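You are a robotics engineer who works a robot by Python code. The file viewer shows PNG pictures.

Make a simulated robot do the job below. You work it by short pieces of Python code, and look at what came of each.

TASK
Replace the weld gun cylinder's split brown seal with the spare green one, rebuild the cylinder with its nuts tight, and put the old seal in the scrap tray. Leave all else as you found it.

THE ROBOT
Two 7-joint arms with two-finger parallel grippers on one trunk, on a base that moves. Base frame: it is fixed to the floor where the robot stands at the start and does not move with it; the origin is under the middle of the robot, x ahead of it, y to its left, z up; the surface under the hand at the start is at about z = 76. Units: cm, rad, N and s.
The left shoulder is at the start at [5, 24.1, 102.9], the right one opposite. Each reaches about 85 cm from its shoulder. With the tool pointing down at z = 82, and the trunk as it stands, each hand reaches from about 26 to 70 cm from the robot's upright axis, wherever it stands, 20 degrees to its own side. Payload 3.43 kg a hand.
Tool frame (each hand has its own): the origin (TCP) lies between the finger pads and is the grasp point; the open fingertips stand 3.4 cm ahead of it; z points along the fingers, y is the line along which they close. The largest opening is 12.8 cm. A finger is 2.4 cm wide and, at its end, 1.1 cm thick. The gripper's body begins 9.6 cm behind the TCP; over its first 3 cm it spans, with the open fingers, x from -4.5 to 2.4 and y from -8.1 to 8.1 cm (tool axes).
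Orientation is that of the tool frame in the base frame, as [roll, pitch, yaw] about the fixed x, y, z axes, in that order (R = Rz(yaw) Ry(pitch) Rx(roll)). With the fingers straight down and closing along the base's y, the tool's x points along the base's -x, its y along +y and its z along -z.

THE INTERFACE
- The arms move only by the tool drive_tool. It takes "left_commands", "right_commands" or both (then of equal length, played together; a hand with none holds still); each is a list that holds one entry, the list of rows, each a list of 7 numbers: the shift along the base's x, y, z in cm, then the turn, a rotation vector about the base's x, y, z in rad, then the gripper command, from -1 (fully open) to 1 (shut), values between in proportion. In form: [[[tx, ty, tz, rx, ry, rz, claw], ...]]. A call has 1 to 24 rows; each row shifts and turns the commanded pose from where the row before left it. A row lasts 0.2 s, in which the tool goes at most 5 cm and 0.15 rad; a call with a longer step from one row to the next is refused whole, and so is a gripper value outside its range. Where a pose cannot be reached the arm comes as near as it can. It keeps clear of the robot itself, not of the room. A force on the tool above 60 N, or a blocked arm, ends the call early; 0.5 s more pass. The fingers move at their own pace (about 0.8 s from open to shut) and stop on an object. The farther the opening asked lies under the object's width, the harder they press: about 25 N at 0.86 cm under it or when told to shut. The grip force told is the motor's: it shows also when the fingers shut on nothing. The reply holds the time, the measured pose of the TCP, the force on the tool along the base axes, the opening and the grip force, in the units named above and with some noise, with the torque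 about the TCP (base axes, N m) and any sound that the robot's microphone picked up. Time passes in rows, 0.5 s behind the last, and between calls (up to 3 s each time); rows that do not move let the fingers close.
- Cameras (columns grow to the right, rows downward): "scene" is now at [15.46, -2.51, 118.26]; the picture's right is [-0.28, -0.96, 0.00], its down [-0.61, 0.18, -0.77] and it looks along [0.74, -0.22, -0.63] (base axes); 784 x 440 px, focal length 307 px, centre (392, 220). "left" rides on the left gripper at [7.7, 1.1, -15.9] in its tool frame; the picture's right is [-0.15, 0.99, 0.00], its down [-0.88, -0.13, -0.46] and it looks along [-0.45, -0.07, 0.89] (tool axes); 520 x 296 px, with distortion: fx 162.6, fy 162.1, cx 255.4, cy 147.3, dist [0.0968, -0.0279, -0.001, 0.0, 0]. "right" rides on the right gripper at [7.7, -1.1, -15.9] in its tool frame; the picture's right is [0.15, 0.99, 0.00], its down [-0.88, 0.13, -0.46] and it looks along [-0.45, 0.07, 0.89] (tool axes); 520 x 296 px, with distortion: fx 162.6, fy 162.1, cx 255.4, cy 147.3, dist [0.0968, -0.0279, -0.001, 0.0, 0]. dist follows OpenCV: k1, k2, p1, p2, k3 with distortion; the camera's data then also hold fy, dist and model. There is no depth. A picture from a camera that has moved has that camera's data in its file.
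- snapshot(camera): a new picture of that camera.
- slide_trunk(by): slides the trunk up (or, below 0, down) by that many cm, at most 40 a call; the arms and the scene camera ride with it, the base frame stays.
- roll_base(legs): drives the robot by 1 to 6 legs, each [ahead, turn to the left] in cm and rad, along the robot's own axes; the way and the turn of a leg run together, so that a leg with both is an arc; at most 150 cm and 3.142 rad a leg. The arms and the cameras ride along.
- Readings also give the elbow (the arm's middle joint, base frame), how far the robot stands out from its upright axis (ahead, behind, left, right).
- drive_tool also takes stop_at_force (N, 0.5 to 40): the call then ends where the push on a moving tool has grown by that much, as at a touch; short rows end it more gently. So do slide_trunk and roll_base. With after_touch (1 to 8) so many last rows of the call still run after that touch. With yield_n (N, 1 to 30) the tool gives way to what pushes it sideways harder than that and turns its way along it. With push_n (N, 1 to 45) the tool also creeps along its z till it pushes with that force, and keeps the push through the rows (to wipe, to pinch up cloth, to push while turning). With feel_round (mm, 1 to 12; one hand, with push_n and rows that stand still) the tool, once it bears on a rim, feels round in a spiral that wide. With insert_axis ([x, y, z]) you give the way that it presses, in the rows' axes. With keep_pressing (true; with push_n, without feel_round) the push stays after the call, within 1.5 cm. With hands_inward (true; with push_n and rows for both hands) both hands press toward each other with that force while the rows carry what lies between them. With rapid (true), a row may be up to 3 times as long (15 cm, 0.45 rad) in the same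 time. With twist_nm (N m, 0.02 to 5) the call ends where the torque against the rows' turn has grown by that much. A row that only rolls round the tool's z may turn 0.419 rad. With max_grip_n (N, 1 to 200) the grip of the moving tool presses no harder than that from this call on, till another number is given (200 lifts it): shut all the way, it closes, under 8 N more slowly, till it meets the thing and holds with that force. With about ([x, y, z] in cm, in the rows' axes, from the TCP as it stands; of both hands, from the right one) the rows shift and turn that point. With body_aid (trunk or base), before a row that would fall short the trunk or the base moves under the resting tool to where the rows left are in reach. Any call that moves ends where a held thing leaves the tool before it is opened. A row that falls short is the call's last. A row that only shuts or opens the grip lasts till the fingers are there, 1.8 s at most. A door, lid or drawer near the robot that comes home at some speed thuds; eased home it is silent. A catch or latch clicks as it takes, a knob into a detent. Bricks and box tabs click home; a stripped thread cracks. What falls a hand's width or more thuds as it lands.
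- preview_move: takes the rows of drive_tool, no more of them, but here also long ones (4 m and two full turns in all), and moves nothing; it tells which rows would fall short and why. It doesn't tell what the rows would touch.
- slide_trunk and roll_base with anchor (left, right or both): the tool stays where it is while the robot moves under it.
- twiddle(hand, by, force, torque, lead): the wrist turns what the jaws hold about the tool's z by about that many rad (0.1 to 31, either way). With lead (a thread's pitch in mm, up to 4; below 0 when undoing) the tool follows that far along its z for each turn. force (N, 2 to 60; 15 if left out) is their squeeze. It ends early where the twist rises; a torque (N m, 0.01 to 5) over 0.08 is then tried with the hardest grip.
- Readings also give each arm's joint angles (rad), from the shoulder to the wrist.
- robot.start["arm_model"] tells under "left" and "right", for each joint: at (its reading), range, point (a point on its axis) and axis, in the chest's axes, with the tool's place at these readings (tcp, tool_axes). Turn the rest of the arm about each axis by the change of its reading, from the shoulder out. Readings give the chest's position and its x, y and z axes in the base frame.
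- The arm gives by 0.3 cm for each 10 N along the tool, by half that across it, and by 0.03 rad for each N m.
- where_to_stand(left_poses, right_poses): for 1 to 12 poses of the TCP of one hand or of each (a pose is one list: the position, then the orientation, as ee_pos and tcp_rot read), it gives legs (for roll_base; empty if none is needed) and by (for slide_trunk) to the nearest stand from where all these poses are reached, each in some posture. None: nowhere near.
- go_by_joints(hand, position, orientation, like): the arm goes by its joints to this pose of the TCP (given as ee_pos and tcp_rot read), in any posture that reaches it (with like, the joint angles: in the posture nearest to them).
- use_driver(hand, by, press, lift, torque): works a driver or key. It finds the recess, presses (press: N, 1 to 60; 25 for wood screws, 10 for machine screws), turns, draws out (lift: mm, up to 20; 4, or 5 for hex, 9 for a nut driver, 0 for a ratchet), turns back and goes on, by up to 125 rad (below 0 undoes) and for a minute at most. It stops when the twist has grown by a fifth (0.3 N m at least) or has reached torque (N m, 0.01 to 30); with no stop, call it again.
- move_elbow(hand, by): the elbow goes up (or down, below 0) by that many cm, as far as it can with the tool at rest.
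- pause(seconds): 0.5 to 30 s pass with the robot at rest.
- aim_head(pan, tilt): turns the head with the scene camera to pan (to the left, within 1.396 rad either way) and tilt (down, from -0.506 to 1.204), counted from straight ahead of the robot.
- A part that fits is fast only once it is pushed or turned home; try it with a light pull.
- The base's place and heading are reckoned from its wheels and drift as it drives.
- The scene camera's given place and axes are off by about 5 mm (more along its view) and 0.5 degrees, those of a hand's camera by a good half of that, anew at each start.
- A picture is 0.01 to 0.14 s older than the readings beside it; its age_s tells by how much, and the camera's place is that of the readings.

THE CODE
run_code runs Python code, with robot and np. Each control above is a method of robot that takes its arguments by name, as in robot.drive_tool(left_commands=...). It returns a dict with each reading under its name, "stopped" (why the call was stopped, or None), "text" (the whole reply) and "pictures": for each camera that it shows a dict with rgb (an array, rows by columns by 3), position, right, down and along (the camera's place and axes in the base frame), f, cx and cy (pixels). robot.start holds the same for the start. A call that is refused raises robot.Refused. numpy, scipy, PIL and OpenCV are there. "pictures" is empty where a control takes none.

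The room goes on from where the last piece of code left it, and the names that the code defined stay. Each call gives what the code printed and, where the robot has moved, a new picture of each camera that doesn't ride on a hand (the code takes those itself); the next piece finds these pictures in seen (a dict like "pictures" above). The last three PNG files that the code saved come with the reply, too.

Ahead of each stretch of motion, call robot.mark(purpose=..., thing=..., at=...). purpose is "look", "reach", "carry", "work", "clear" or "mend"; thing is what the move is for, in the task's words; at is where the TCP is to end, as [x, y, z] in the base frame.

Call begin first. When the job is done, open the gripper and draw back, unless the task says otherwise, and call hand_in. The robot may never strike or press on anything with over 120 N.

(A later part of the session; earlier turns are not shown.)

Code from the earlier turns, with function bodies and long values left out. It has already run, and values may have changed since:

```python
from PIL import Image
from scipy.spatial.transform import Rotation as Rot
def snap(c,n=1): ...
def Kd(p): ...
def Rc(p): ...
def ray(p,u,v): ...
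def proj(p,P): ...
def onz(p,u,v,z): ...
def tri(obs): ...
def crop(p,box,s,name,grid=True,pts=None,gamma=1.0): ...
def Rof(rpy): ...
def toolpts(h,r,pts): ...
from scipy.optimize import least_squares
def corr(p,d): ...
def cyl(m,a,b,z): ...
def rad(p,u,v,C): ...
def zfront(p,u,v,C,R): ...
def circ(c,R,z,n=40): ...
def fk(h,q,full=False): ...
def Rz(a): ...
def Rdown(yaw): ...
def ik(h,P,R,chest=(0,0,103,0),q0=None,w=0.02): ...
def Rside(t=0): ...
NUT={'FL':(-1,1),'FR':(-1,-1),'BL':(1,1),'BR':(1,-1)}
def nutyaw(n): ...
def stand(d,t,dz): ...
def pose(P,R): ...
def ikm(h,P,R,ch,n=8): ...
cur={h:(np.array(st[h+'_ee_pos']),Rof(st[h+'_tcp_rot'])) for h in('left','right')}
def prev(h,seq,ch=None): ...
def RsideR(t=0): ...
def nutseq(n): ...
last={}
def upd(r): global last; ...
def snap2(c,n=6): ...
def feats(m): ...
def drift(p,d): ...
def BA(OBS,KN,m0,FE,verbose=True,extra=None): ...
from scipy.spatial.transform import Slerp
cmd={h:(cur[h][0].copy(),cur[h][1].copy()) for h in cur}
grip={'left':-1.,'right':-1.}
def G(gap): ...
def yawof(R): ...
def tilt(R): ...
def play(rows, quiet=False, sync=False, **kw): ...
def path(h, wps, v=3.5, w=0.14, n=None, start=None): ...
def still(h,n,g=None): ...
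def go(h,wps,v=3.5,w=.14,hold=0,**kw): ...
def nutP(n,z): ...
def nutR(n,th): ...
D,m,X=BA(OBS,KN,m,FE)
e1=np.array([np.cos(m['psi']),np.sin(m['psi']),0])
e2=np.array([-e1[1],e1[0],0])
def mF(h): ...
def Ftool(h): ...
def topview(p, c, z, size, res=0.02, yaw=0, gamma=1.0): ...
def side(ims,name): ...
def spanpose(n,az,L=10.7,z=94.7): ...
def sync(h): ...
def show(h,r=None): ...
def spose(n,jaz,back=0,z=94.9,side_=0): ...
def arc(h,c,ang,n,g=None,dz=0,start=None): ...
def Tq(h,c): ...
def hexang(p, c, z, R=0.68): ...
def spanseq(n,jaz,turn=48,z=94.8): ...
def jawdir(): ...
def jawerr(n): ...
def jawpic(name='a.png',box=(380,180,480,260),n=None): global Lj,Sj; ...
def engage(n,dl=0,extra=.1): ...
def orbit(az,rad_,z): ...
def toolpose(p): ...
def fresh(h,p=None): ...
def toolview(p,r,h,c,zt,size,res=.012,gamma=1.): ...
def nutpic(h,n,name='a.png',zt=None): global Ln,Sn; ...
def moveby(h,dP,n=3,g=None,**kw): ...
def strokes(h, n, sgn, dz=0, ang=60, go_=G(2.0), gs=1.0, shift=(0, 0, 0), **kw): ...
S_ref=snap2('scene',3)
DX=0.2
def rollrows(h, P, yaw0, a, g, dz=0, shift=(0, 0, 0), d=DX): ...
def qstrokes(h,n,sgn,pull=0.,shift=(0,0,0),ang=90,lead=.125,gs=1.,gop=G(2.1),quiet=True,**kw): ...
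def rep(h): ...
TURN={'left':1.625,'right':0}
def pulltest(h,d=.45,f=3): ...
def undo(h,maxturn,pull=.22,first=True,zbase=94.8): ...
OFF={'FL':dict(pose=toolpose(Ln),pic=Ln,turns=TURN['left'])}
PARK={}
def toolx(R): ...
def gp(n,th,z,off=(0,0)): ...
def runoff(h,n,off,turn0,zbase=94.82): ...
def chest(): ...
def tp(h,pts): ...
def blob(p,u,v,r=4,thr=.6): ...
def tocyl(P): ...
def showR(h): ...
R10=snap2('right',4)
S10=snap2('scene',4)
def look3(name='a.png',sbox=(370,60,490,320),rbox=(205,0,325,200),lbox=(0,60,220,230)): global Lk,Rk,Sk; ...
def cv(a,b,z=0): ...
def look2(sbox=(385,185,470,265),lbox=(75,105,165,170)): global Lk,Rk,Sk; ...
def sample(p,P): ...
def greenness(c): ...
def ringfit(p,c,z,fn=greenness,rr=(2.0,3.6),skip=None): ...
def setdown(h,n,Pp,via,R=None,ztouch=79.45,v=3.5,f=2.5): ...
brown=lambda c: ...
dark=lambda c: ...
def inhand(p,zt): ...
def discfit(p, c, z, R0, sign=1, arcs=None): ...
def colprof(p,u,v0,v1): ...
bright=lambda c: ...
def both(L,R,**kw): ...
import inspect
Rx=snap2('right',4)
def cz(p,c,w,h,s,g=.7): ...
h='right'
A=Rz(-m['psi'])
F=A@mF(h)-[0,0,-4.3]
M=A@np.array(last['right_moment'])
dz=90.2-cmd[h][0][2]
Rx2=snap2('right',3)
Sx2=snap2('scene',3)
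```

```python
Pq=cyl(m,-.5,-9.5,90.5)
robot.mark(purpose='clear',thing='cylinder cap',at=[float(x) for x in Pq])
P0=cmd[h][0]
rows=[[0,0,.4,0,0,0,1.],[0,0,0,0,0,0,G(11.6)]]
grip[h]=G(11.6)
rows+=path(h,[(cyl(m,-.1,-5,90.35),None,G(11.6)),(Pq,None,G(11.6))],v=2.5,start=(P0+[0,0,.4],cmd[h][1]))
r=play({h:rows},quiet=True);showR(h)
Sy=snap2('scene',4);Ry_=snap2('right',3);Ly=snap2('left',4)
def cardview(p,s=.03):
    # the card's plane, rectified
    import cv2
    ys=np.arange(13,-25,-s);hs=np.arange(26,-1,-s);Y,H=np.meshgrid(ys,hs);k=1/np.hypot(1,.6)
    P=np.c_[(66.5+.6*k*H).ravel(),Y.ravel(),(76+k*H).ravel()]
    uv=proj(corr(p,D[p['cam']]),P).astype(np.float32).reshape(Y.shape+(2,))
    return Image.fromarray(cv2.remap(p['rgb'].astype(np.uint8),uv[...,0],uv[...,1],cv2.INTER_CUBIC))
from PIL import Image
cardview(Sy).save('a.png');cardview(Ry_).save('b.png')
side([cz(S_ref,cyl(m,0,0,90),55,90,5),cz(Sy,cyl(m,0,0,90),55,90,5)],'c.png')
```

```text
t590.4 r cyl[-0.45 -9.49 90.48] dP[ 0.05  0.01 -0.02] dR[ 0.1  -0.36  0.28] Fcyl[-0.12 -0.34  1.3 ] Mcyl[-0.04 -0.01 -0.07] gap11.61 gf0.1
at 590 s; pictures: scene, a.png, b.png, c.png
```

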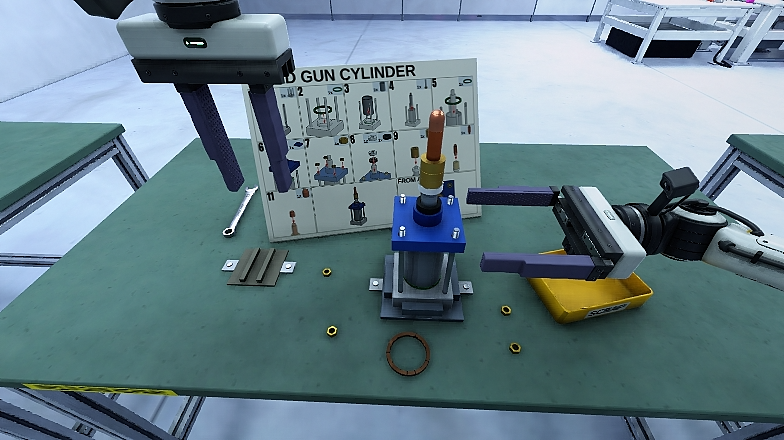

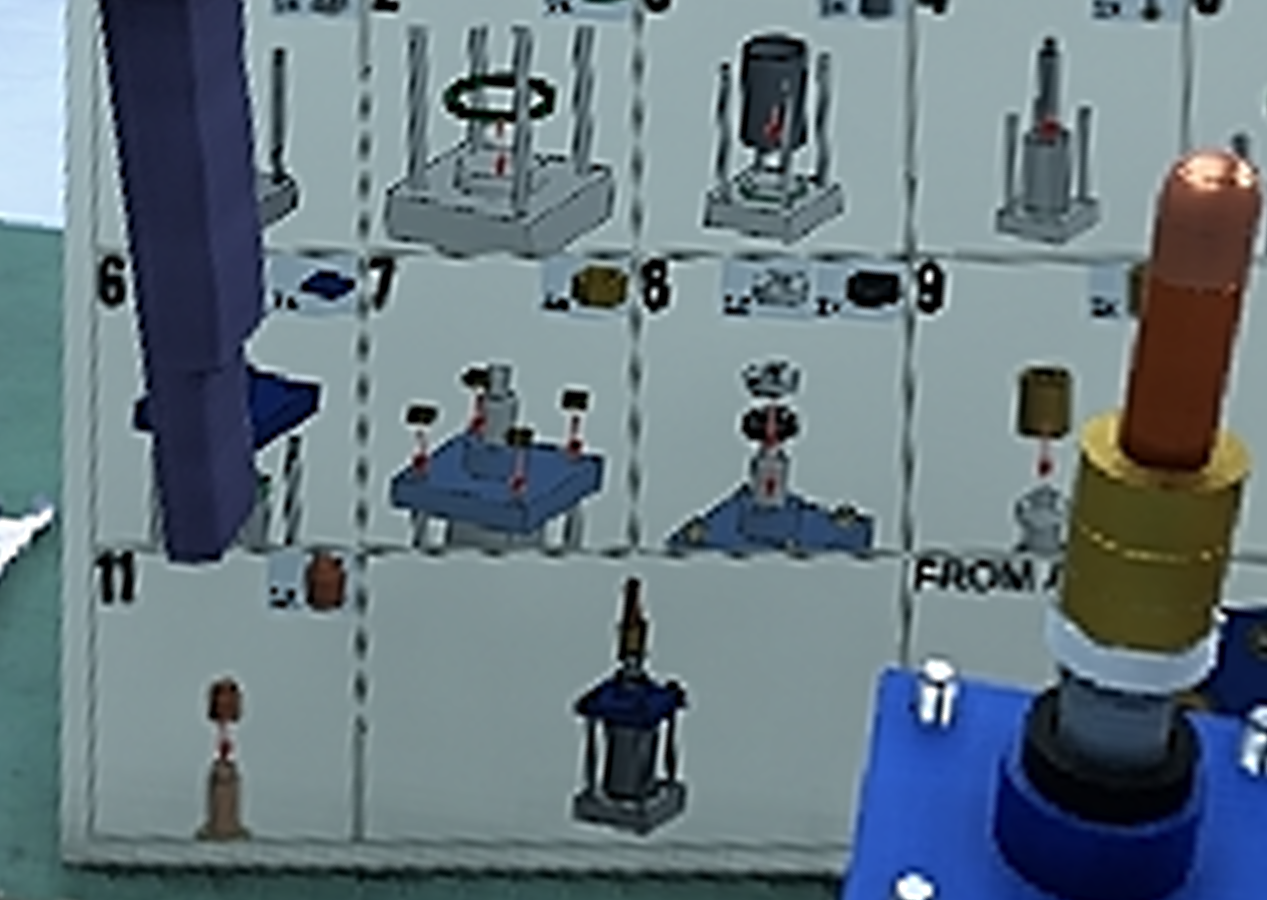

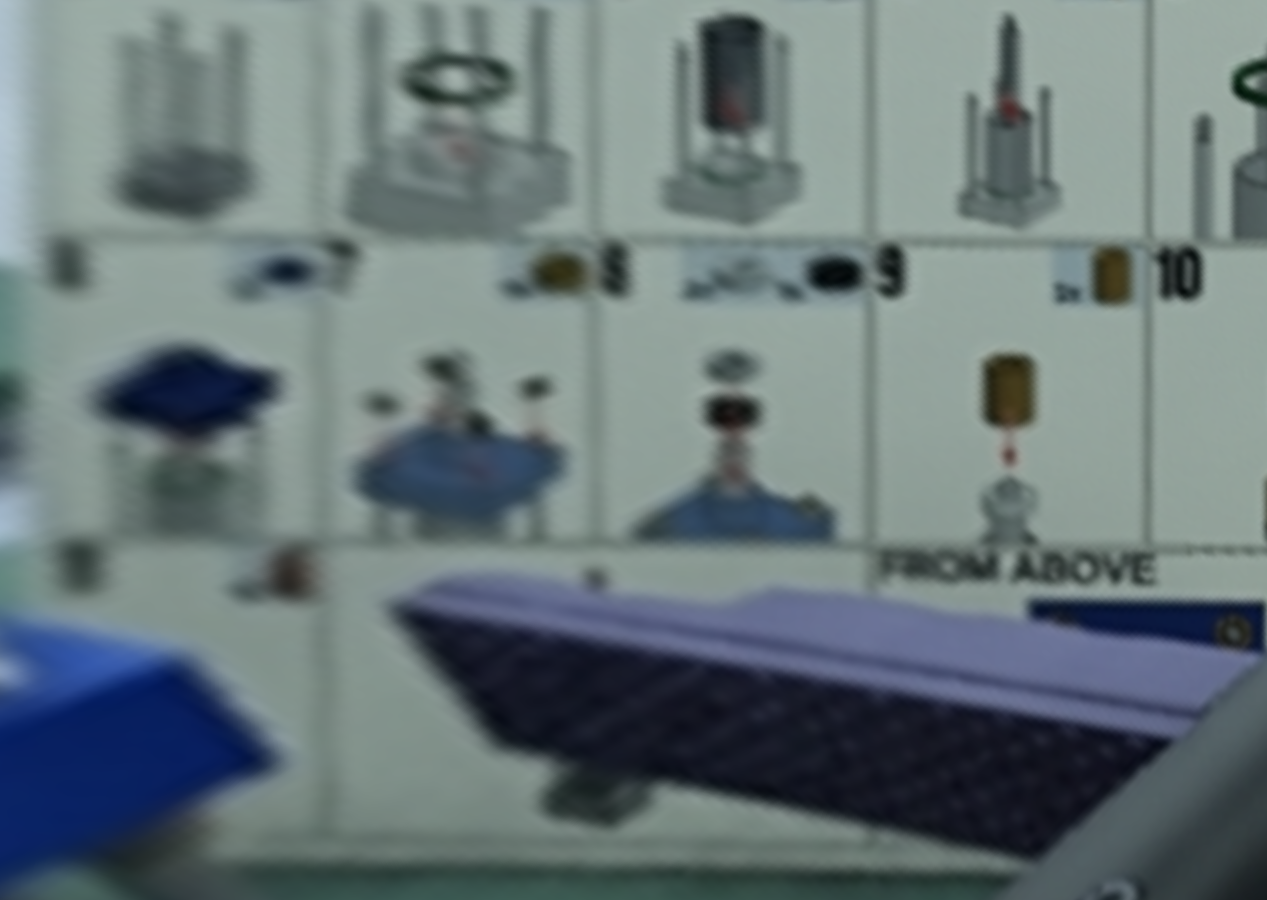

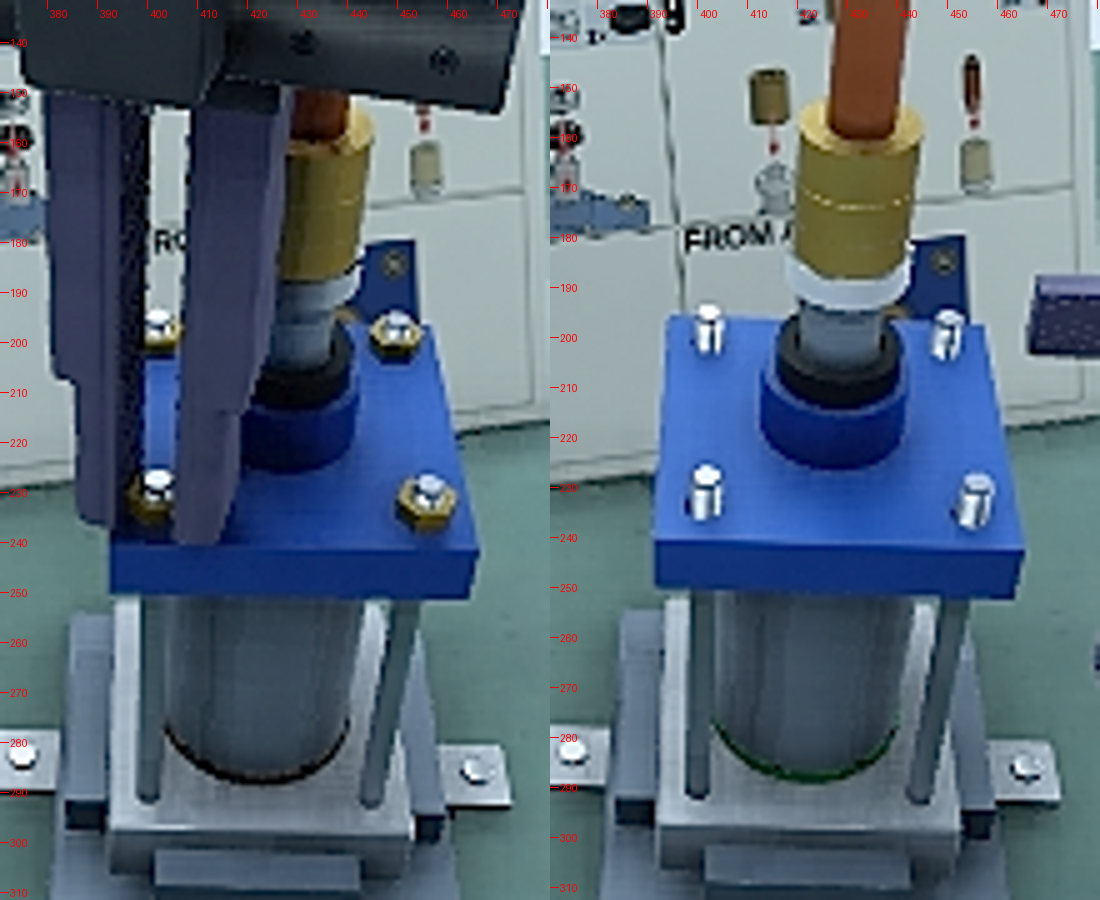

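```python
Pk,Rk_=PARK['FR']['pose'];R76=nutR('FR',45)
wps=[(cyl(m,-4,-13,89.5),RsideR(.6),G(8)),(cyl(m,-9,-13.1,86),RsideR(1.2),G(4.5)),(np.r_[Pk[:2],82.0],R76,G(2.6))]
pv=prev(h,[(w[0],w[1]) for w in wps]);print(pv['text'][:600])
if 'short' not in pv['text'] or 'no row' in pv['text'].lower() or 'none' in pv['text'].lower():
    robot.mark(purpose='reach',thing='front right nut',at=[float(x) for x in np.r_[Pk[:2],79.65]])
    r=go(h,wps,hold=1,quiet=True);showR(h)
    Rn=snap2('right',3)
    side([crop(PARK['FR']['pic'],(200,90,320,190),5,None,gamma=.7),crop(Rn,(200,90,320,190),5,None,gamma=.7)],'a.png')
    print(tocyl(toolpose(Rn)[0]))
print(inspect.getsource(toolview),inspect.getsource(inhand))
```

```text
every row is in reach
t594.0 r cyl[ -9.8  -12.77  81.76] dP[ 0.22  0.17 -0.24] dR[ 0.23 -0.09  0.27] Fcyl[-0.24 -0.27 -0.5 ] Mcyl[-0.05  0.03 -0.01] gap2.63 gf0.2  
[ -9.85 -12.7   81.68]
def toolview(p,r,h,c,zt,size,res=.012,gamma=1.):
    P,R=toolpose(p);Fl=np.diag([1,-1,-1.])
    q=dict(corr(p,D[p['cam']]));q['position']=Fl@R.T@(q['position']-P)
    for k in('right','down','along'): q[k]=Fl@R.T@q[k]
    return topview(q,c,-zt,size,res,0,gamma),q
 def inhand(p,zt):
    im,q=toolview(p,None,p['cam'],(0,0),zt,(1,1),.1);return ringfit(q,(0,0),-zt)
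at 594 s; pictures: scene, a.png
```

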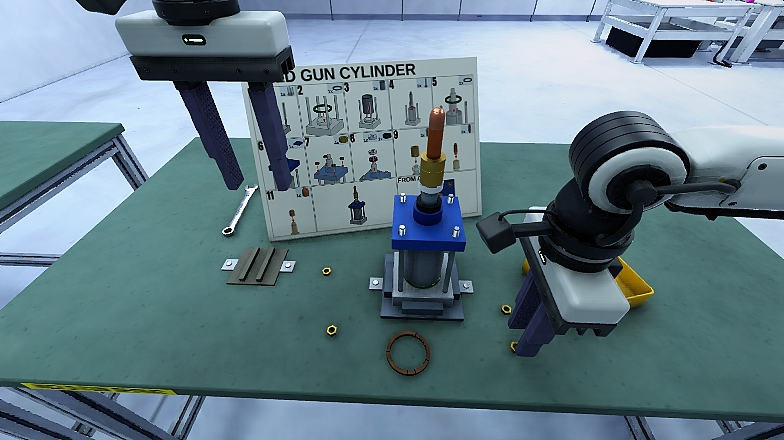

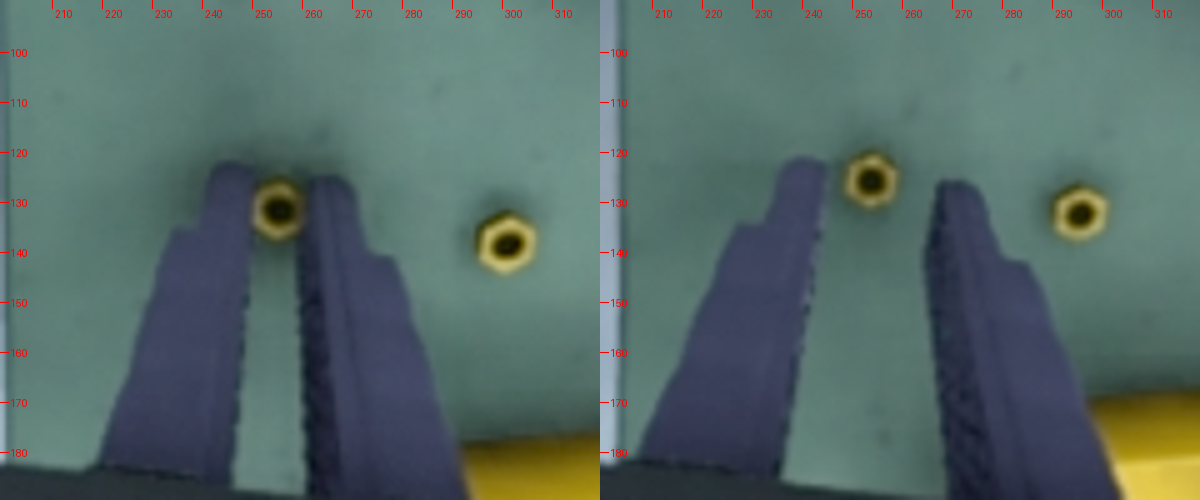

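```python
def nutloc(p,c,z):
    q=corr(p,D[p['cam']]);c=np.array(c,float).copy()
    for _ in range(3):
        hx=hexang(q,c,z);c=c+Rz(m['psi'])@np.r_[hx[1],0]
    return np.r_[c[:2],z],hx[0],hx[2]
def nutinhand(p,c,z):
    P,R=toolpose(p);N,an,w=nutloc(p,c,z);return R.T@(N-P),an,w
ZN=76.68
for n in('FR','BR','FL','BL'):
    P,R=PARK[n]['pose'];c=P+DX*toolx(R)
    N,an,w=nutloc(PARK[n]['pic'],c,ZN);print(n,'park',tocyl(N),an,w,'in hand',R.T@(N-P))
    P,R=OFF[n]['pose'];c=P+DX*toolx(R)
    N,an,w=nutloc(OFF[n]['pic'],c,P[2]-2.85);print('    off',tocyl(N),an,w,'in hand',R.T@(N-P))
N,an,w=nutloc(Rn,PARK['FR']['pose'][0]+DX*toolx(R76),ZN);print('now',tocyl(N),an,w,tocyl(toolpose(Rn)[0]))
print('BR now',[ (tocyl(x[0]),x[1:]) for x in [nutloc(Rn,PARK['BR']['pose'][0]+DX*toolx(PARK['BR']['pose'][1]),ZN)]])
```

```text
FR park [ -9.9  -12.7   76.68] 15.3 0.67 in hand [0.25 0.1  2.94]
    off [-3.25 -3.09 92.72] 25.5 0.58 in hand [0.3  0.08 2.85]
BR park [ -4.14 -12.76  76.68] 39.7 0.69 in hand [0.25 0.08 2.81]
    off [ 3.33 -3.3  92.73] 31.0 0.67 in hand [0.21 0.06 2.85]
FL park [-8.49 13.04 76.68] 13.8 0.66 in hand [ 0.25 -0.09  2.86]
    off [-3.46  3.27 92.63] 5.8 0.66 in hand [ 0.27 -0.06  2.85]
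BL park [ 2.   15.97 76.68] 20.4 0.66 in hand [ 0.2  -0.09  3.  ]
    off [ 3.23  3.2  92.79] 20.4 0.62 in hand [ 0.3  -0.04  2.85]
now [ -9.96 -12.41  76.68] 29.1 0.7 [ -9.85 -12.7   81.68]
BR now [(array([ -4.15, -12.53,  76.68]), (np.float64(37.9), np.float64(0.71)))]
at 594 s; pictures: none, as the robot has not moved
```

```python
def picknut(h,n,sh,ztouch):
    dz=ztouch-cur[h][0][2]
    sh=Rz(m['psi'])@np.r_[sh,0];g=grip[h]
    rows=[list(sh/3+[0,0,(dz+.5)/3])+[0,0,0,g]]*3+[[0,0,-.13,0,0,0,g]]*5
    r=play({h:rows},stop_at_force=3,quiet=True);showR(h)
    r=play({h:[[0,0,.03,0,0,0,g],[0,0,0,0,0,0,1.]]+still(h,2,1.)},quiet=True);showR(h)
    p=snap2(h,3);P,R=toolpose(p);N,an,w=nutloc(p,P+DX*toolx(R),ZN);print('cam',tocyl(P),'in hand',R.T@(N-P),an,w)
    side([crop(PARK[n]['pic'],(220,100,290,160),8,None,gamma=.7),crop(p,(220,100,290,160),8,None,gamma=.7)],'a.png')
    return p
pFR=picknut('right','FR',(-.15,0),79.62)
```

```text
t595.9 r cyl[-10.   -12.9   79.55] dP[ 0.16  0.05 -0.16] dR[ 0.23 -0.09  0.16] Fcyl[0.32 0.39 0.2 ] Mcyl[ 0.   -0.01  0.  ] gap2.63 gf0.2  
t597.2 r cyl[-10.   -12.89  79.55] dP[ 0.16  0.06 -0.19] dR[ 0.23 -0.09  0.16] Fcyl[-0.14  0.12 -0.17] Mcyl[-0.02 -0.   -0.03] gap1.23 gf25.1  
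cam [-10.08 -12.77  79.58] in hand [0.15 0.11 2.9 ] 11.2 0.68
at 597 s; pictures: scene, a.png
```

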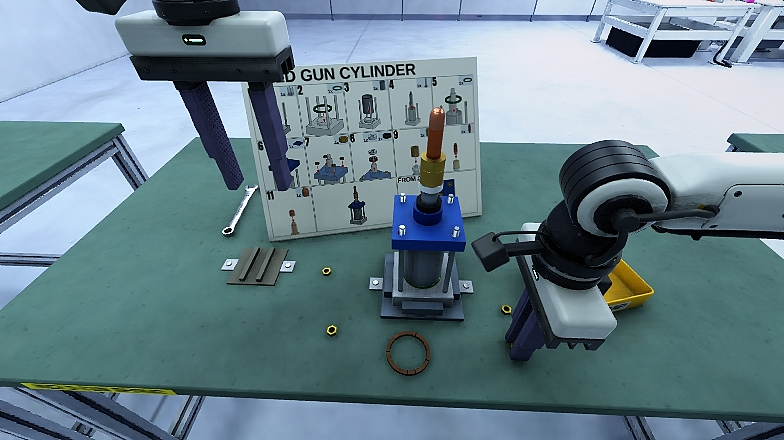

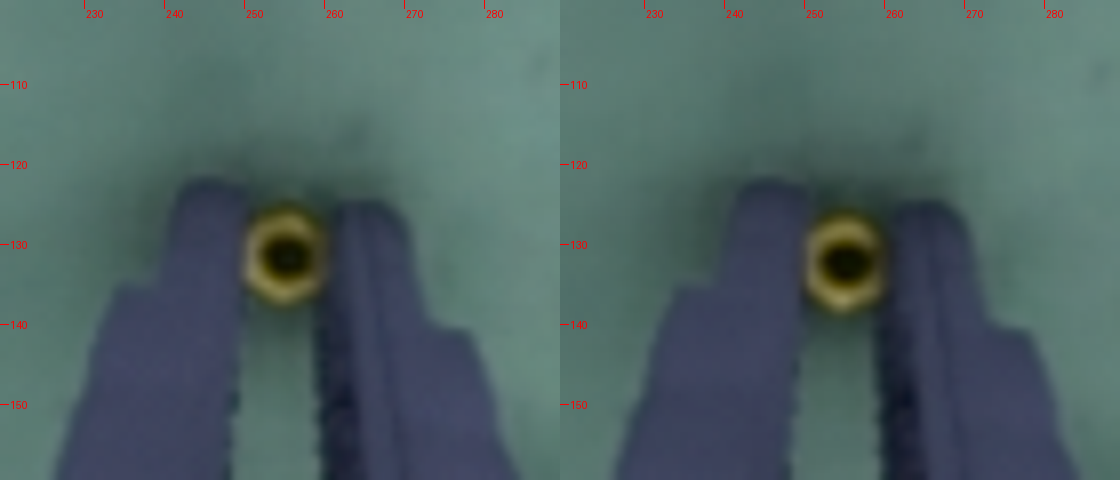

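```python
def overstud(h,n,via,dx):
    Po,Ro=OFF[n]['pose'];R=nutR(n,45);Pt,_=gp(n,45,96.1);Pt=Pt+dx*toolx(R)
    robot.mark(purpose='carry',thing=NM[n]+' nut',at=[float(x) for x in np.r_[Pt[:2],95.4]])
    R0=cmd[h][1];fr=Slerp([0,len(via)],Rot.from_matrix(np.array([R0,R])))
    r=go(h,[(w,fr(i).as_matrix(),1.) for i,w in enumerate(via)]+[(Pt+[0,0,1.],R,1.),(Pt,R,1.)],hold=2,quiet=True);showR(h)
    return lookstud(h,n)
def lookstud(h,n):
    p=snap2(h,3);s=snap2('scene',3);P,R=toolpose(p);print('cam',tocyl(P),'OFF',tocyl(OFF[n]['pose'][0]))
    u,v=proj(corr(s,D['scene']),nutP(n,92.3))[0].astype(int)
    side([crop(OFF[n]['pic'],(225,95,285,155),7,None,gamma=.7),crop(p,(225,95,285,155),7,None,gamma=.7),crop(s,(u-20,v-25,u+20,v+17),10,None,gamma=.7)],'a.png')
    return p,s
NM={'FL':'front left','FR':'front right','BL':'back left','BR':'back right'}
pO,sO=overstud('right','FR',[cyl(m,-10,-12.8,85),cyl(m,-7.5,-9,95.5)],.05)
```

```text
t599.7 r cyl[-3.11 -3.52 95.94] dP[ 0.2  -0.07 -0.16] dR[ 0.23 -0.09  0.27] Fcyl[-0.06  0.11 -0.4 ] Mcyl[-0.04  0.    0.01] gap1.23 gf25.1  
cam [-3.29 -3.35 95.78] OFF [-3.35 -3.39 95.57]
at 600 s; pictures: scene, a.png
```

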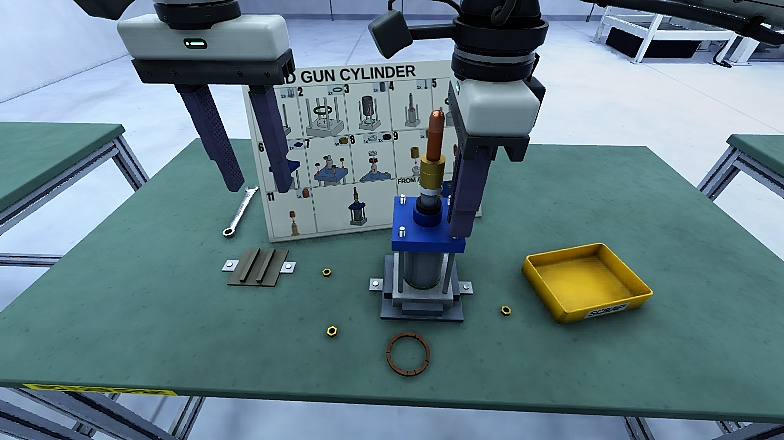

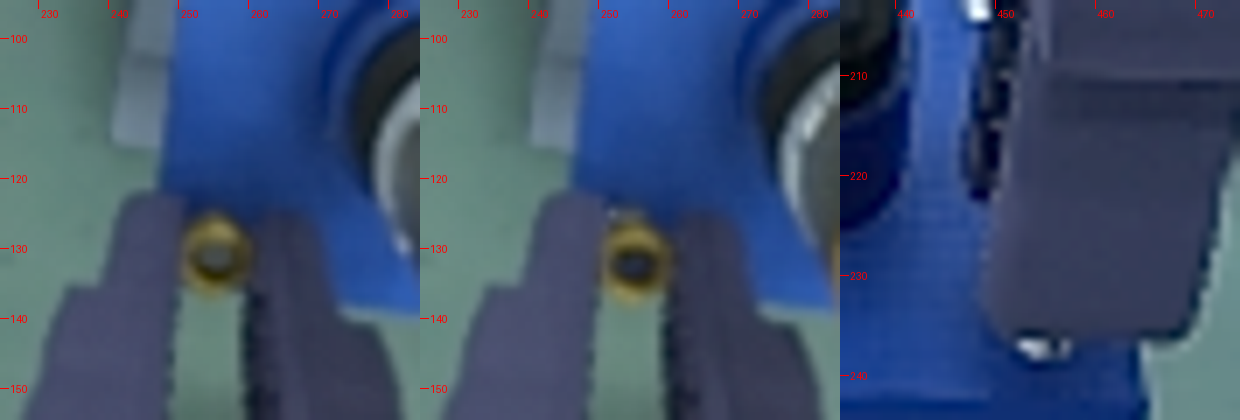

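```python
import cv2
def regis(p0,p1,n,z=91.2):
    # where the hand of p1 truly is against that of p0, from the cap's edges
    c=nutP(n,0);res=.02
    def tv(p):
        I=np.asarray(topview(corr(p,D[p['cam']]),c,z,(7,7),res,m['psi'])).astype(np.float32)
        return I
    I0,I1=tv(p0),tv(p1)
    def blue(I): return cv2.GaussianBlur((I[...,2]-I[...,1])/(I.sum(2)+30),(0,0),3)
    B0,B1=blue(I0),blue(I1);N=B0.shape[0]
    A_,B_=np.meshgrid((N/2-.5-np.arange(N))*res,(N/2-.5-np.arange(N))*res,indexing='ij')
    P,R=toolpose(p1);W=c[:2]+A_[...,None]*e1[:2]+B_[...,None]*e2[:2];T=(W-P[:2])@R[:2,:2]
    sa,sb=NUT[n];ea=np.abs(A_*sa-1.19)<.6;eb=np.abs(B_*sb-1.19)<.6
    free=(T[...,0]>1.9)|(np.abs(T[...,1])>2.6)
    mask=(ea|eb)&free&(A_*sa<1.9)&(B_*sb<1.9)
    def f(x):
        M=np.float32([[1,0,x[1]/res],[0,1,x[0]/res]])
        from scipy.ndimage import shift as shf
        return (shf(B1,(-x[0]/res,-x[1]/res),order=1,mode='nearest')-B0)[mask]
    s=least_squares(f,[.01,.01],diff_step=.3,x_scale=.1).x
    best=min(((np.mean(f([a,b])**2),a,b) for a in np.arange(-.4,.41,.04) for b in np.arange(-.4,.41,.04)))
    return np.array(best[1:])
def need(h,n,p,ph):
    s=regis(OFF[n]['pic'],p,n);P,R=toolpose(p);Po,Ro=OFF[n]['pose']
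    true=tocyl(P)[:2]+s
    Pp,Rp=toolpose(ph);ih=Rp.T@(nutloc(ph,Pp+DX*toolx(Rp),ZN)[0]-Pp)
    Pk,Rk=PARK[n]['pose'];ih0=Rk.T@(nutloc(PARK[n]['pic'],Pk+DX*toolx(Rk),ZN)[0]-Pk)
    d=(ih0[0]-ih[0])*(Rz(-m['psi'])@toolx(R))[:2]
    out=tocyl(Po)[:2]+d-true;print('reg',s,'in-hand change',ih[0]-ih0[0],'need',out);return out
print(need('right','FR',pO,pFR))
```

```text
reg [ 0.08 -0.04] in-hand change -0.09398807176591431 need [-0.14  0.1 ]
[-0.14  0.1 ]
at 600 s; pictures: none, as the robot has not moved
```

```python
def lower(h,n,sh,dz=-.9):
    sh=Rz(m['psi'])@np.r_[sh,0];k=int(round(-dz/.1))
    r=play({h:[list(sh/2)+[0,0,0,1.]]*2+[[0,0,dz/k,0,0,0,1.]]*k+still(h,2,1.)},stop_at_force=3,quiet=True);showR(h)
    return lookstud(h,n)
pO,sO=lower('right','FR',(-.14,.1))
```

```text
t602.0 r cyl[-3.3  -3.52 95.45] dP[0. 0. 0.] dR[0. 0. 0.] Fcyl[ 0.53 -0.08  0.3 ] Mcyl[-0.02  0.06 -0.01] gap1.22 gf24.7 stopped in row 9 (right hand): the force on the tool changed by as much as was a 
cam [-3.41 -3.39 95.4 ] OFF [-3.35 -3.39 95.57]
at 602 s; pictures: scene, a.png
```

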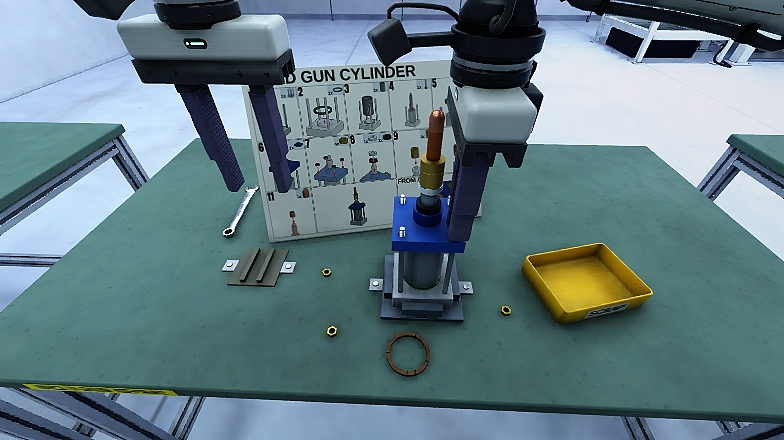

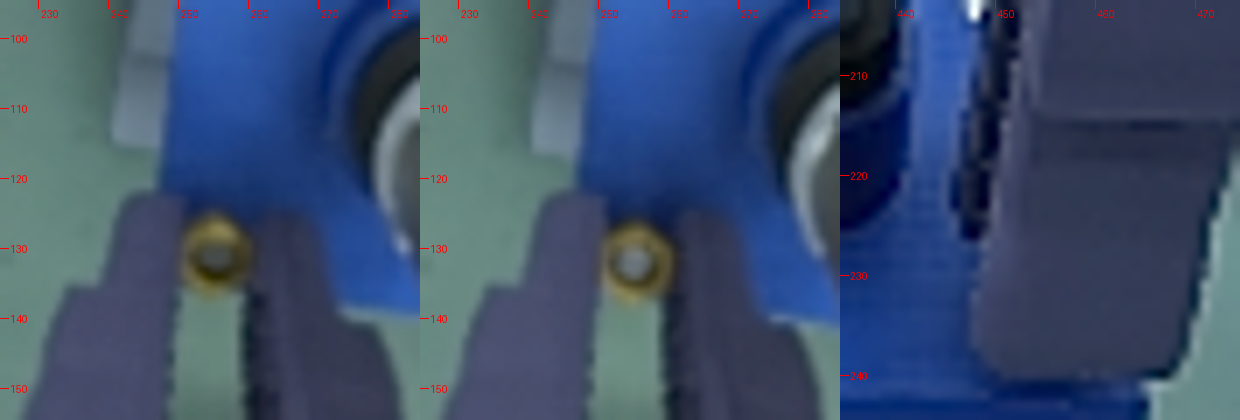

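```python
def startnut(h,n):
    robot.mark(purpose='work',thing=NM[n]+' nut',at=[float(x) for x in nutP(n,94.8)])
    y=np.radians(yawof(cmd[h][1]))
    r=play({h:[[0,0,-.1,0,0,0,1.]]+rollrows(h,None,y,-np.pi/2,1.,-.04)+still(h,2,1.)},quiet=True);TURN[h]=5-.25;rep(h);showR(h)
    p=snap2(h,3);P,R=toolpose(p);print('in hand',nutinhand(p,P+DX*toolx(R),P[2]-2.9))
    return p
p=startnut('right','FR');crop(p,(215,90,295,160),8,'a.png',gamma=.7)
```

```text
t603.5 turns4.75 cam[ 47.49 -16.34  95.36] cam-cmd[0.31 0.11 0.05] rd-cmd[0.03 0.07 0.06] F[ 1.79 -4.86  3.43] Mz0.0 gap1.25  
t603.5 r cyl[-3.49 -3.24 95.37] dP[0.01 0.07 0.06] dR[-0.17 -0.52 -0.64] Fcyl[ 2.89 -4.3   3.43] Mcyl[-0.09 -0.03  0.  ] gap1.25 gf24.7  
in hand (array([0.14, 0.1 , 2.9 ]), np.float64(2.5), np.float64(0.64))
at 604 s; pictures: scene, a.png
```

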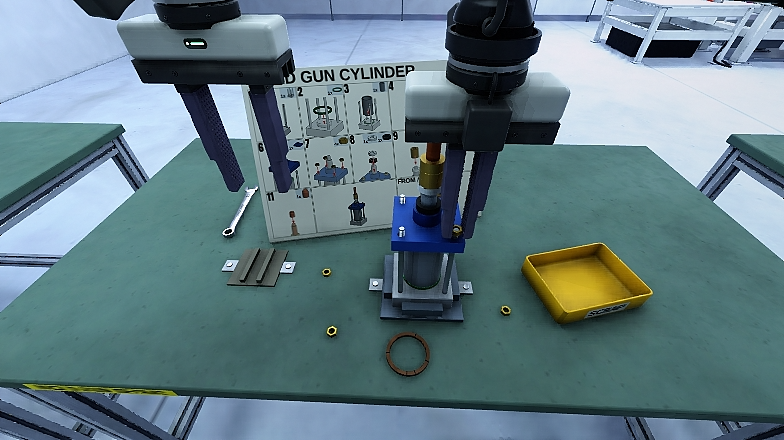

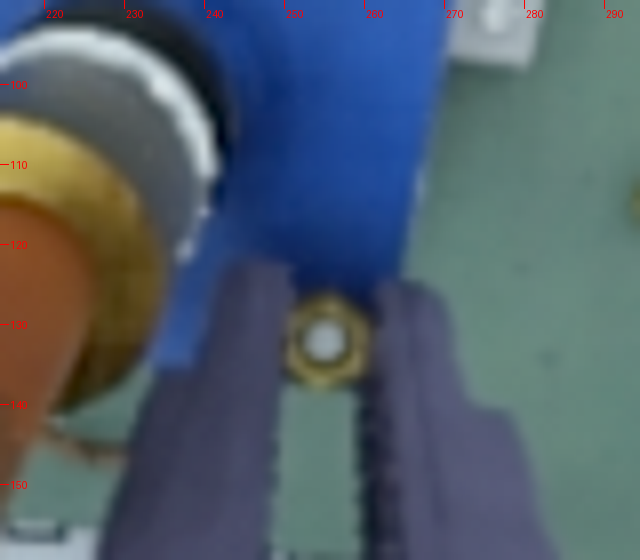

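```python
h='right'
def latsh(h): return np.r_[np.clip(.015*mF(h)[:2],-.08,.08),0]
r=qstrokes(h,2,-1,pull=-.08,shift=latsh(h))
r=qstrokes(h,2,-1,pull=.1,shift=latsh(h)+[0,0,.18])
p=snap2(h,3);s=snap2('scene',3)
side([crop(p,(225,100,285,160),8,None,gamma=.7),cz(s,nutP('FR',92),20,20,12)],'a.png')
```

```text
t611.0 turns4.25 cam[ 47.38 -16.28  95.26] cam-cmd[0.17 0.25 0.01] rd-cmd[ 0.04  0.17 -0.01] F[ 1.93 -2.95  2.72] Mz0.02 gap1.25  
t619.0 turns3.75 cam[ 47.28 -16.4   95.2 ] cam-cmd[ 0.04  0.17 -0.16] rd-cmd[-0.03  0.22 -0.16] F[-0.49  0.05 -1.27] Mz-0.03 gap1.25
at 619 s; pictures: scene, a.png
```

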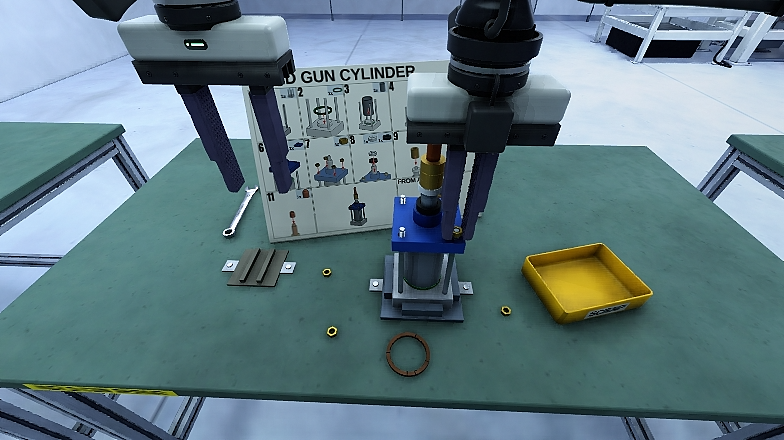

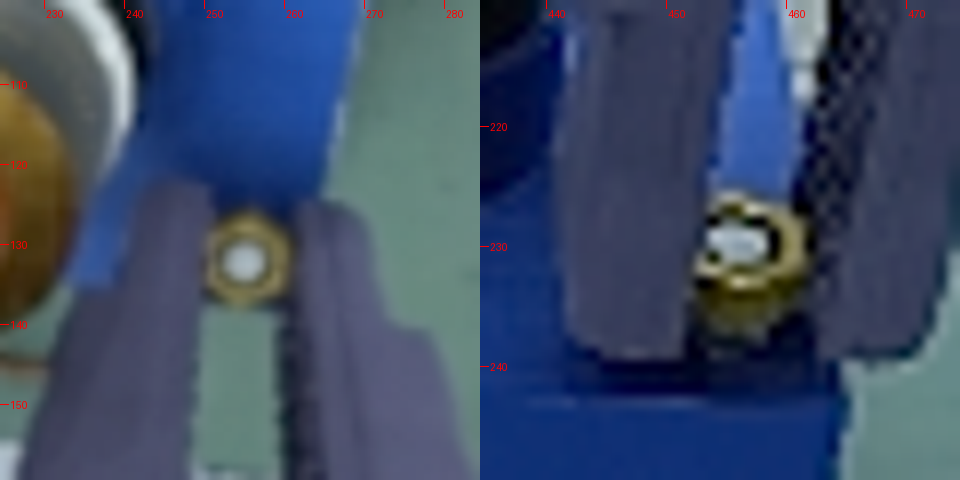

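```python
def rundown(h,n,until=.9,zb=94.8):
    while TURN[h]>until:
        zc_=toolpose(snap2(h,1))[0][2]
        sh=latsh(h)+[0,0,np.clip(.5*(zb+.125*TURN[h]-zc_),-.1,.1)]
        r=qstrokes(h,2,-1,shift=sh)
        if r['stopped']: return 'stopped'
        if np.abs(mF(h)).max()>8: return 'force'
        if abs(last[h+'_moment'][2])>.13: return 'torque'
    return 'near'
def nutlook(h,n):
    p=snap2(h,3);s=snap2('scene',3)
    side([crop(p,(225,100,285,160),8,None,gamma=.7),cz(s,nutP(n,92),20,20,12)],'a.png')
print(rundown('right','FR',.9));nutlook('right','FR')
```

```text
t626.9 turns3.25 cam[ 47.43 -16.46  95.45] cam-cmd[0.2  0.11 0.11] rd-cmd[-0.04  0.1   0.13] F[-0.38 -0.61  0.51] Mz-0.02 gap1.24  
t634.1 turns2.75 cam[ 47.25 -16.4   95.22] cam-cmd[0.03 0.19 0.05] rd-cmd[-0.03  0.19  0.09] F[-0.41 -0.2   2.05] Mz0.01 gap1.24  
t640.9 turns2.25 cam[ 47.3  -16.43  95.14] cam-cmd[0.09 0.16 0.07] rd-cmd[-0.03  0.07  0.05] F[-1.88  0.23  2.93] Mz0.03 gap1.24  
t647.9 turns1.75 cam[ 47.33 -16.4   94.87] cam-cmd[ 0.14  0.18 -0.11] rd-cmd[-0.    0.12 -0.  ] F[ 0.06 -0.18 -0.04] Mz0.01 gap1.21  
t655.1 turns1.25 cam[ 47.38 -16.34  94.95] cam-cmd[ 0.19  0.25 -0.04] rd-cmd[ 0.14  0.15 -0.05] F[0.35 0.69 1.71] Mz-0.01 gap1.22  
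t662.3 turns0.75 cam[ 47.34 -16.34  94.94] cam-cmd[0.15 0.23 0.01] rd-cmd[-0.09  0.16  0.04] F[ 2.83 -0.9   2.37] Mz0.01 gap1.22  
near
at 662 s; pictures: scene, a.png
```

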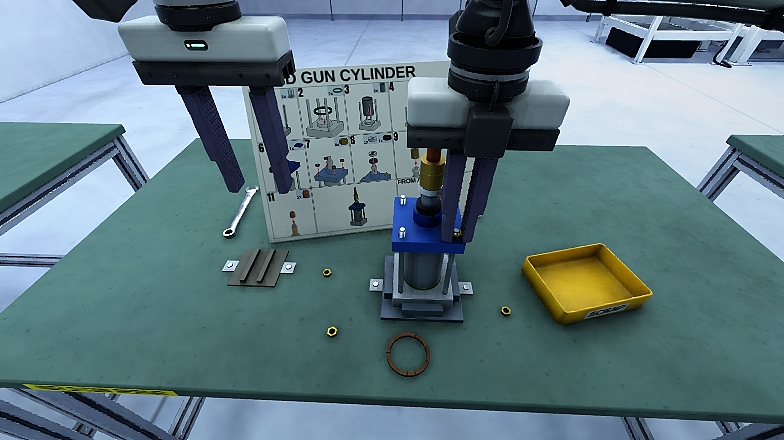

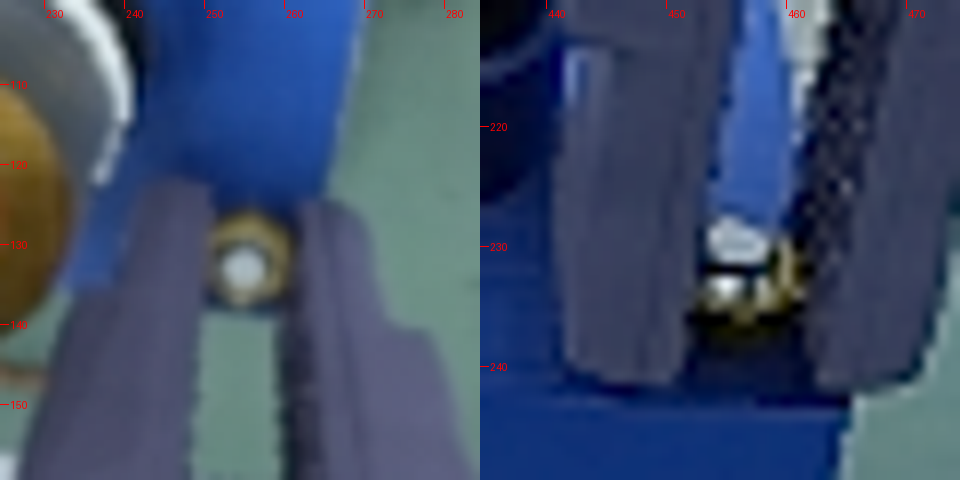

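```python
def snug(h,n,maxn=7,zb=94.8):
    for i in range(maxn):
        zc_=toolpose(snap2(h,1))[0][2]
        sh=latsh(h)+[0,0,np.clip(.5*(zb+.125*max(TURN[h],0)-zc_),-.05,.1)]
        r=qstrokes(h,1,-1,shift=sh,twist_nm=.17,lead=.125 if TURN[h]>0 else .0)
        if r['stopped'] or abs(last[h+'_moment'][2])>.15: return 'snug'
        if np.abs(mF(h)).max()>8: return 'force'
    return 'more'
print(snug('right','FR'));showR('right');print(yawof(cur['right'][1])-np.degrees(nutyaw('FR')));nutlook('right','FR')
```

```text
t666.3 turns0.50 cam[ 47.37 -16.39  94.69] cam-cmd[ 0.13  0.2  -0.19] rd-cmd[-0.08  0.18 -0.02] F[-0.56  0.47 -0.07] Mz-0.01 gap1.39  
t669.9 turns0.25 cam[ 47.34 -16.48  94.74] cam-cmd[ 0.11  0.11 -0.19] rd-cmd[-0.07  0.15 -0.05] F[-0.39  2.07  0.4 ] Mz-0.02 gap1.23  
t673.7 turns0.00 cam[ 47.46 -16.46  94.84] cam-cmd[ 0.23  0.09 -0.11] rd-cmd[ 0.05  0.02 -0.13] F[ 2.35 -0.31  2.81] Mz0.06 gap1.36  
t677.7 turns-0.25 cam[ 47.35 -16.49  94.67] cam-cmd[ 0.09  0.07 -0.26] rd-cmd[ 0.04  0.12 -0.17] F[-0.23 -1.4   0.74] Mz0.06 gap1.23  
t681.6 turns-0.50 cam[ 47.41 -16.37  94.82] cam-cmd[0.07 0.1  0.01] rd-cmd[0. 0. 0.] F[-0.9  0.6 -0.1] Mz0.06 gap1.24 stopped in row 11 (right hand): the torque grew by the amount asked; the commanded pose is now the measured one 
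snug
t681.6 r cyl[-3.34 -3.29 94.81] dP[0. 0. 0.] dR[0. 0. 0.] Fcyl[-1.02  0.37 -0.1 ] Mcyl[-0.04  0.05  0.06] gap1.24 gf25.3 stopped in row 11 (right hand): the torque grew by the amount asked; the command 
325.97701522051324
at 686 s; pictures: scene, a.png
```

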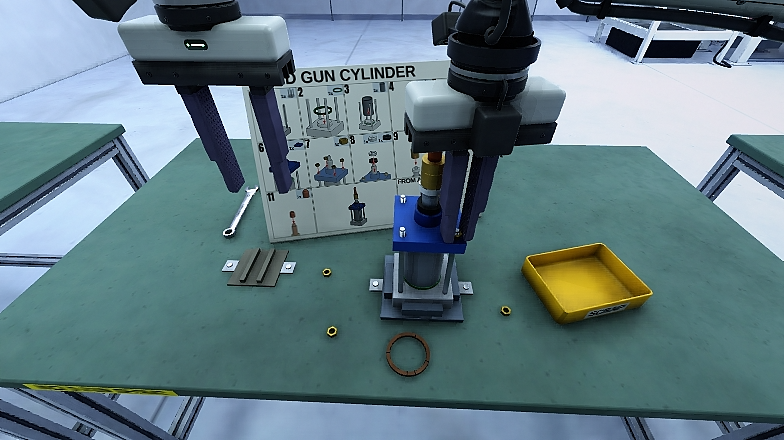

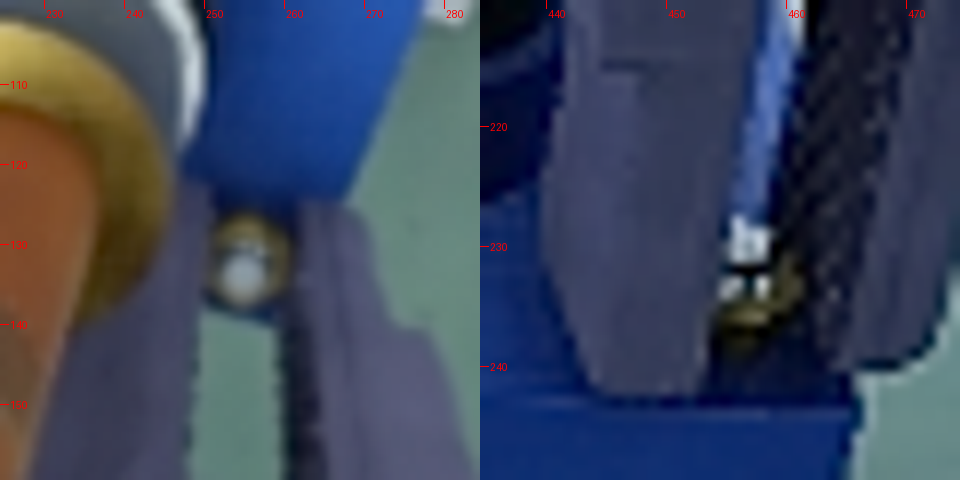

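```python
def nutnow(h,n):
    p=snap2(h,3);P,R=toolpose(p);Pk,Rk=PARK[n]['pose'];N,an,w=nutloc(p,Pk+DX*toolx(Rk),ZN)
    sh=tocyl(N-.22*toolx(R)-(.09 if h=='right' else -.09)*R[:,1])[:2]-tocyl(P)[:2]
    print('cam',tocyl(P),'nut',tocyl(N),an,w,'shift',sh)
    side([crop(PARK[n]['pic'],(220,100,290,160),8,None,gamma=.7),crop(p,(220,100,290,160),8,None,gamma=.7)],'a.png')
    return sh
def leave(h,n):
    robot.mark(purpose='clear',thing=NM[n]+' nut',at=[float(x) for x in cmd[h][0]+[0,0,2.6]])
    return play({h:[[0,0,0,0,0,0,G(2.2)],[0,0,.6,0,0,0,G(2.2)],[0,0,1.,0,0,0,G(2.4)],[0,0,1.,0,0,0,G(2.6)]]},quiet=True)
h='right';Pk,Rk_=PARK['BR']['pose'];rad=np.radians
wps=[(cyl(m,-5,-9,97.3),Rdown(rad(60)),None),(cyl(m,-4.4,-12.7,90),Rdown(rad(106)),None),(np.r_[Pk[:2],82.0],Rdown(rad(115.2)),G(2.6))]
leave(h,'FR');PHI={'FR':nutpic(h,'FR','b.png')[0]}
pv=prev(h,[(w[0],w[1]) for w in wps]);print(pv['text'][:300])
if pv['text'].startswith('every row'):
    robot.mark(purpose='reach',thing='back right nut',at=[float(x) for x in np.r_[Pk[:2],79.6]])
    r=go(h,wps,hold=2,quiet=True);showR(h);sh=nutnow(h,'BR')
```

```text
hex (np.float64(15.3), array([0.19, 0.02]), np.float64(0.55)) tool-nut (cyl) [-0.01  0.08 97.47]
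every row is in reach
t692.4 r cyl[ -4.11 -13.05  81.95] dP[-0.06 -0.07 -0.05] dR[0.05 0.3  0.25] Fcyl[-0.25  0.32 -0.19] Mcyl[-0.    0.01  0.01] gap2.59 gf0.0  
cam [ -4.21 -13.13  81.97] nut [ -4.18 -12.83  76.68] 39.7 0.7 shift [0.1  0.08]
at 692 s; pictures: scene, b.png, a.png
```

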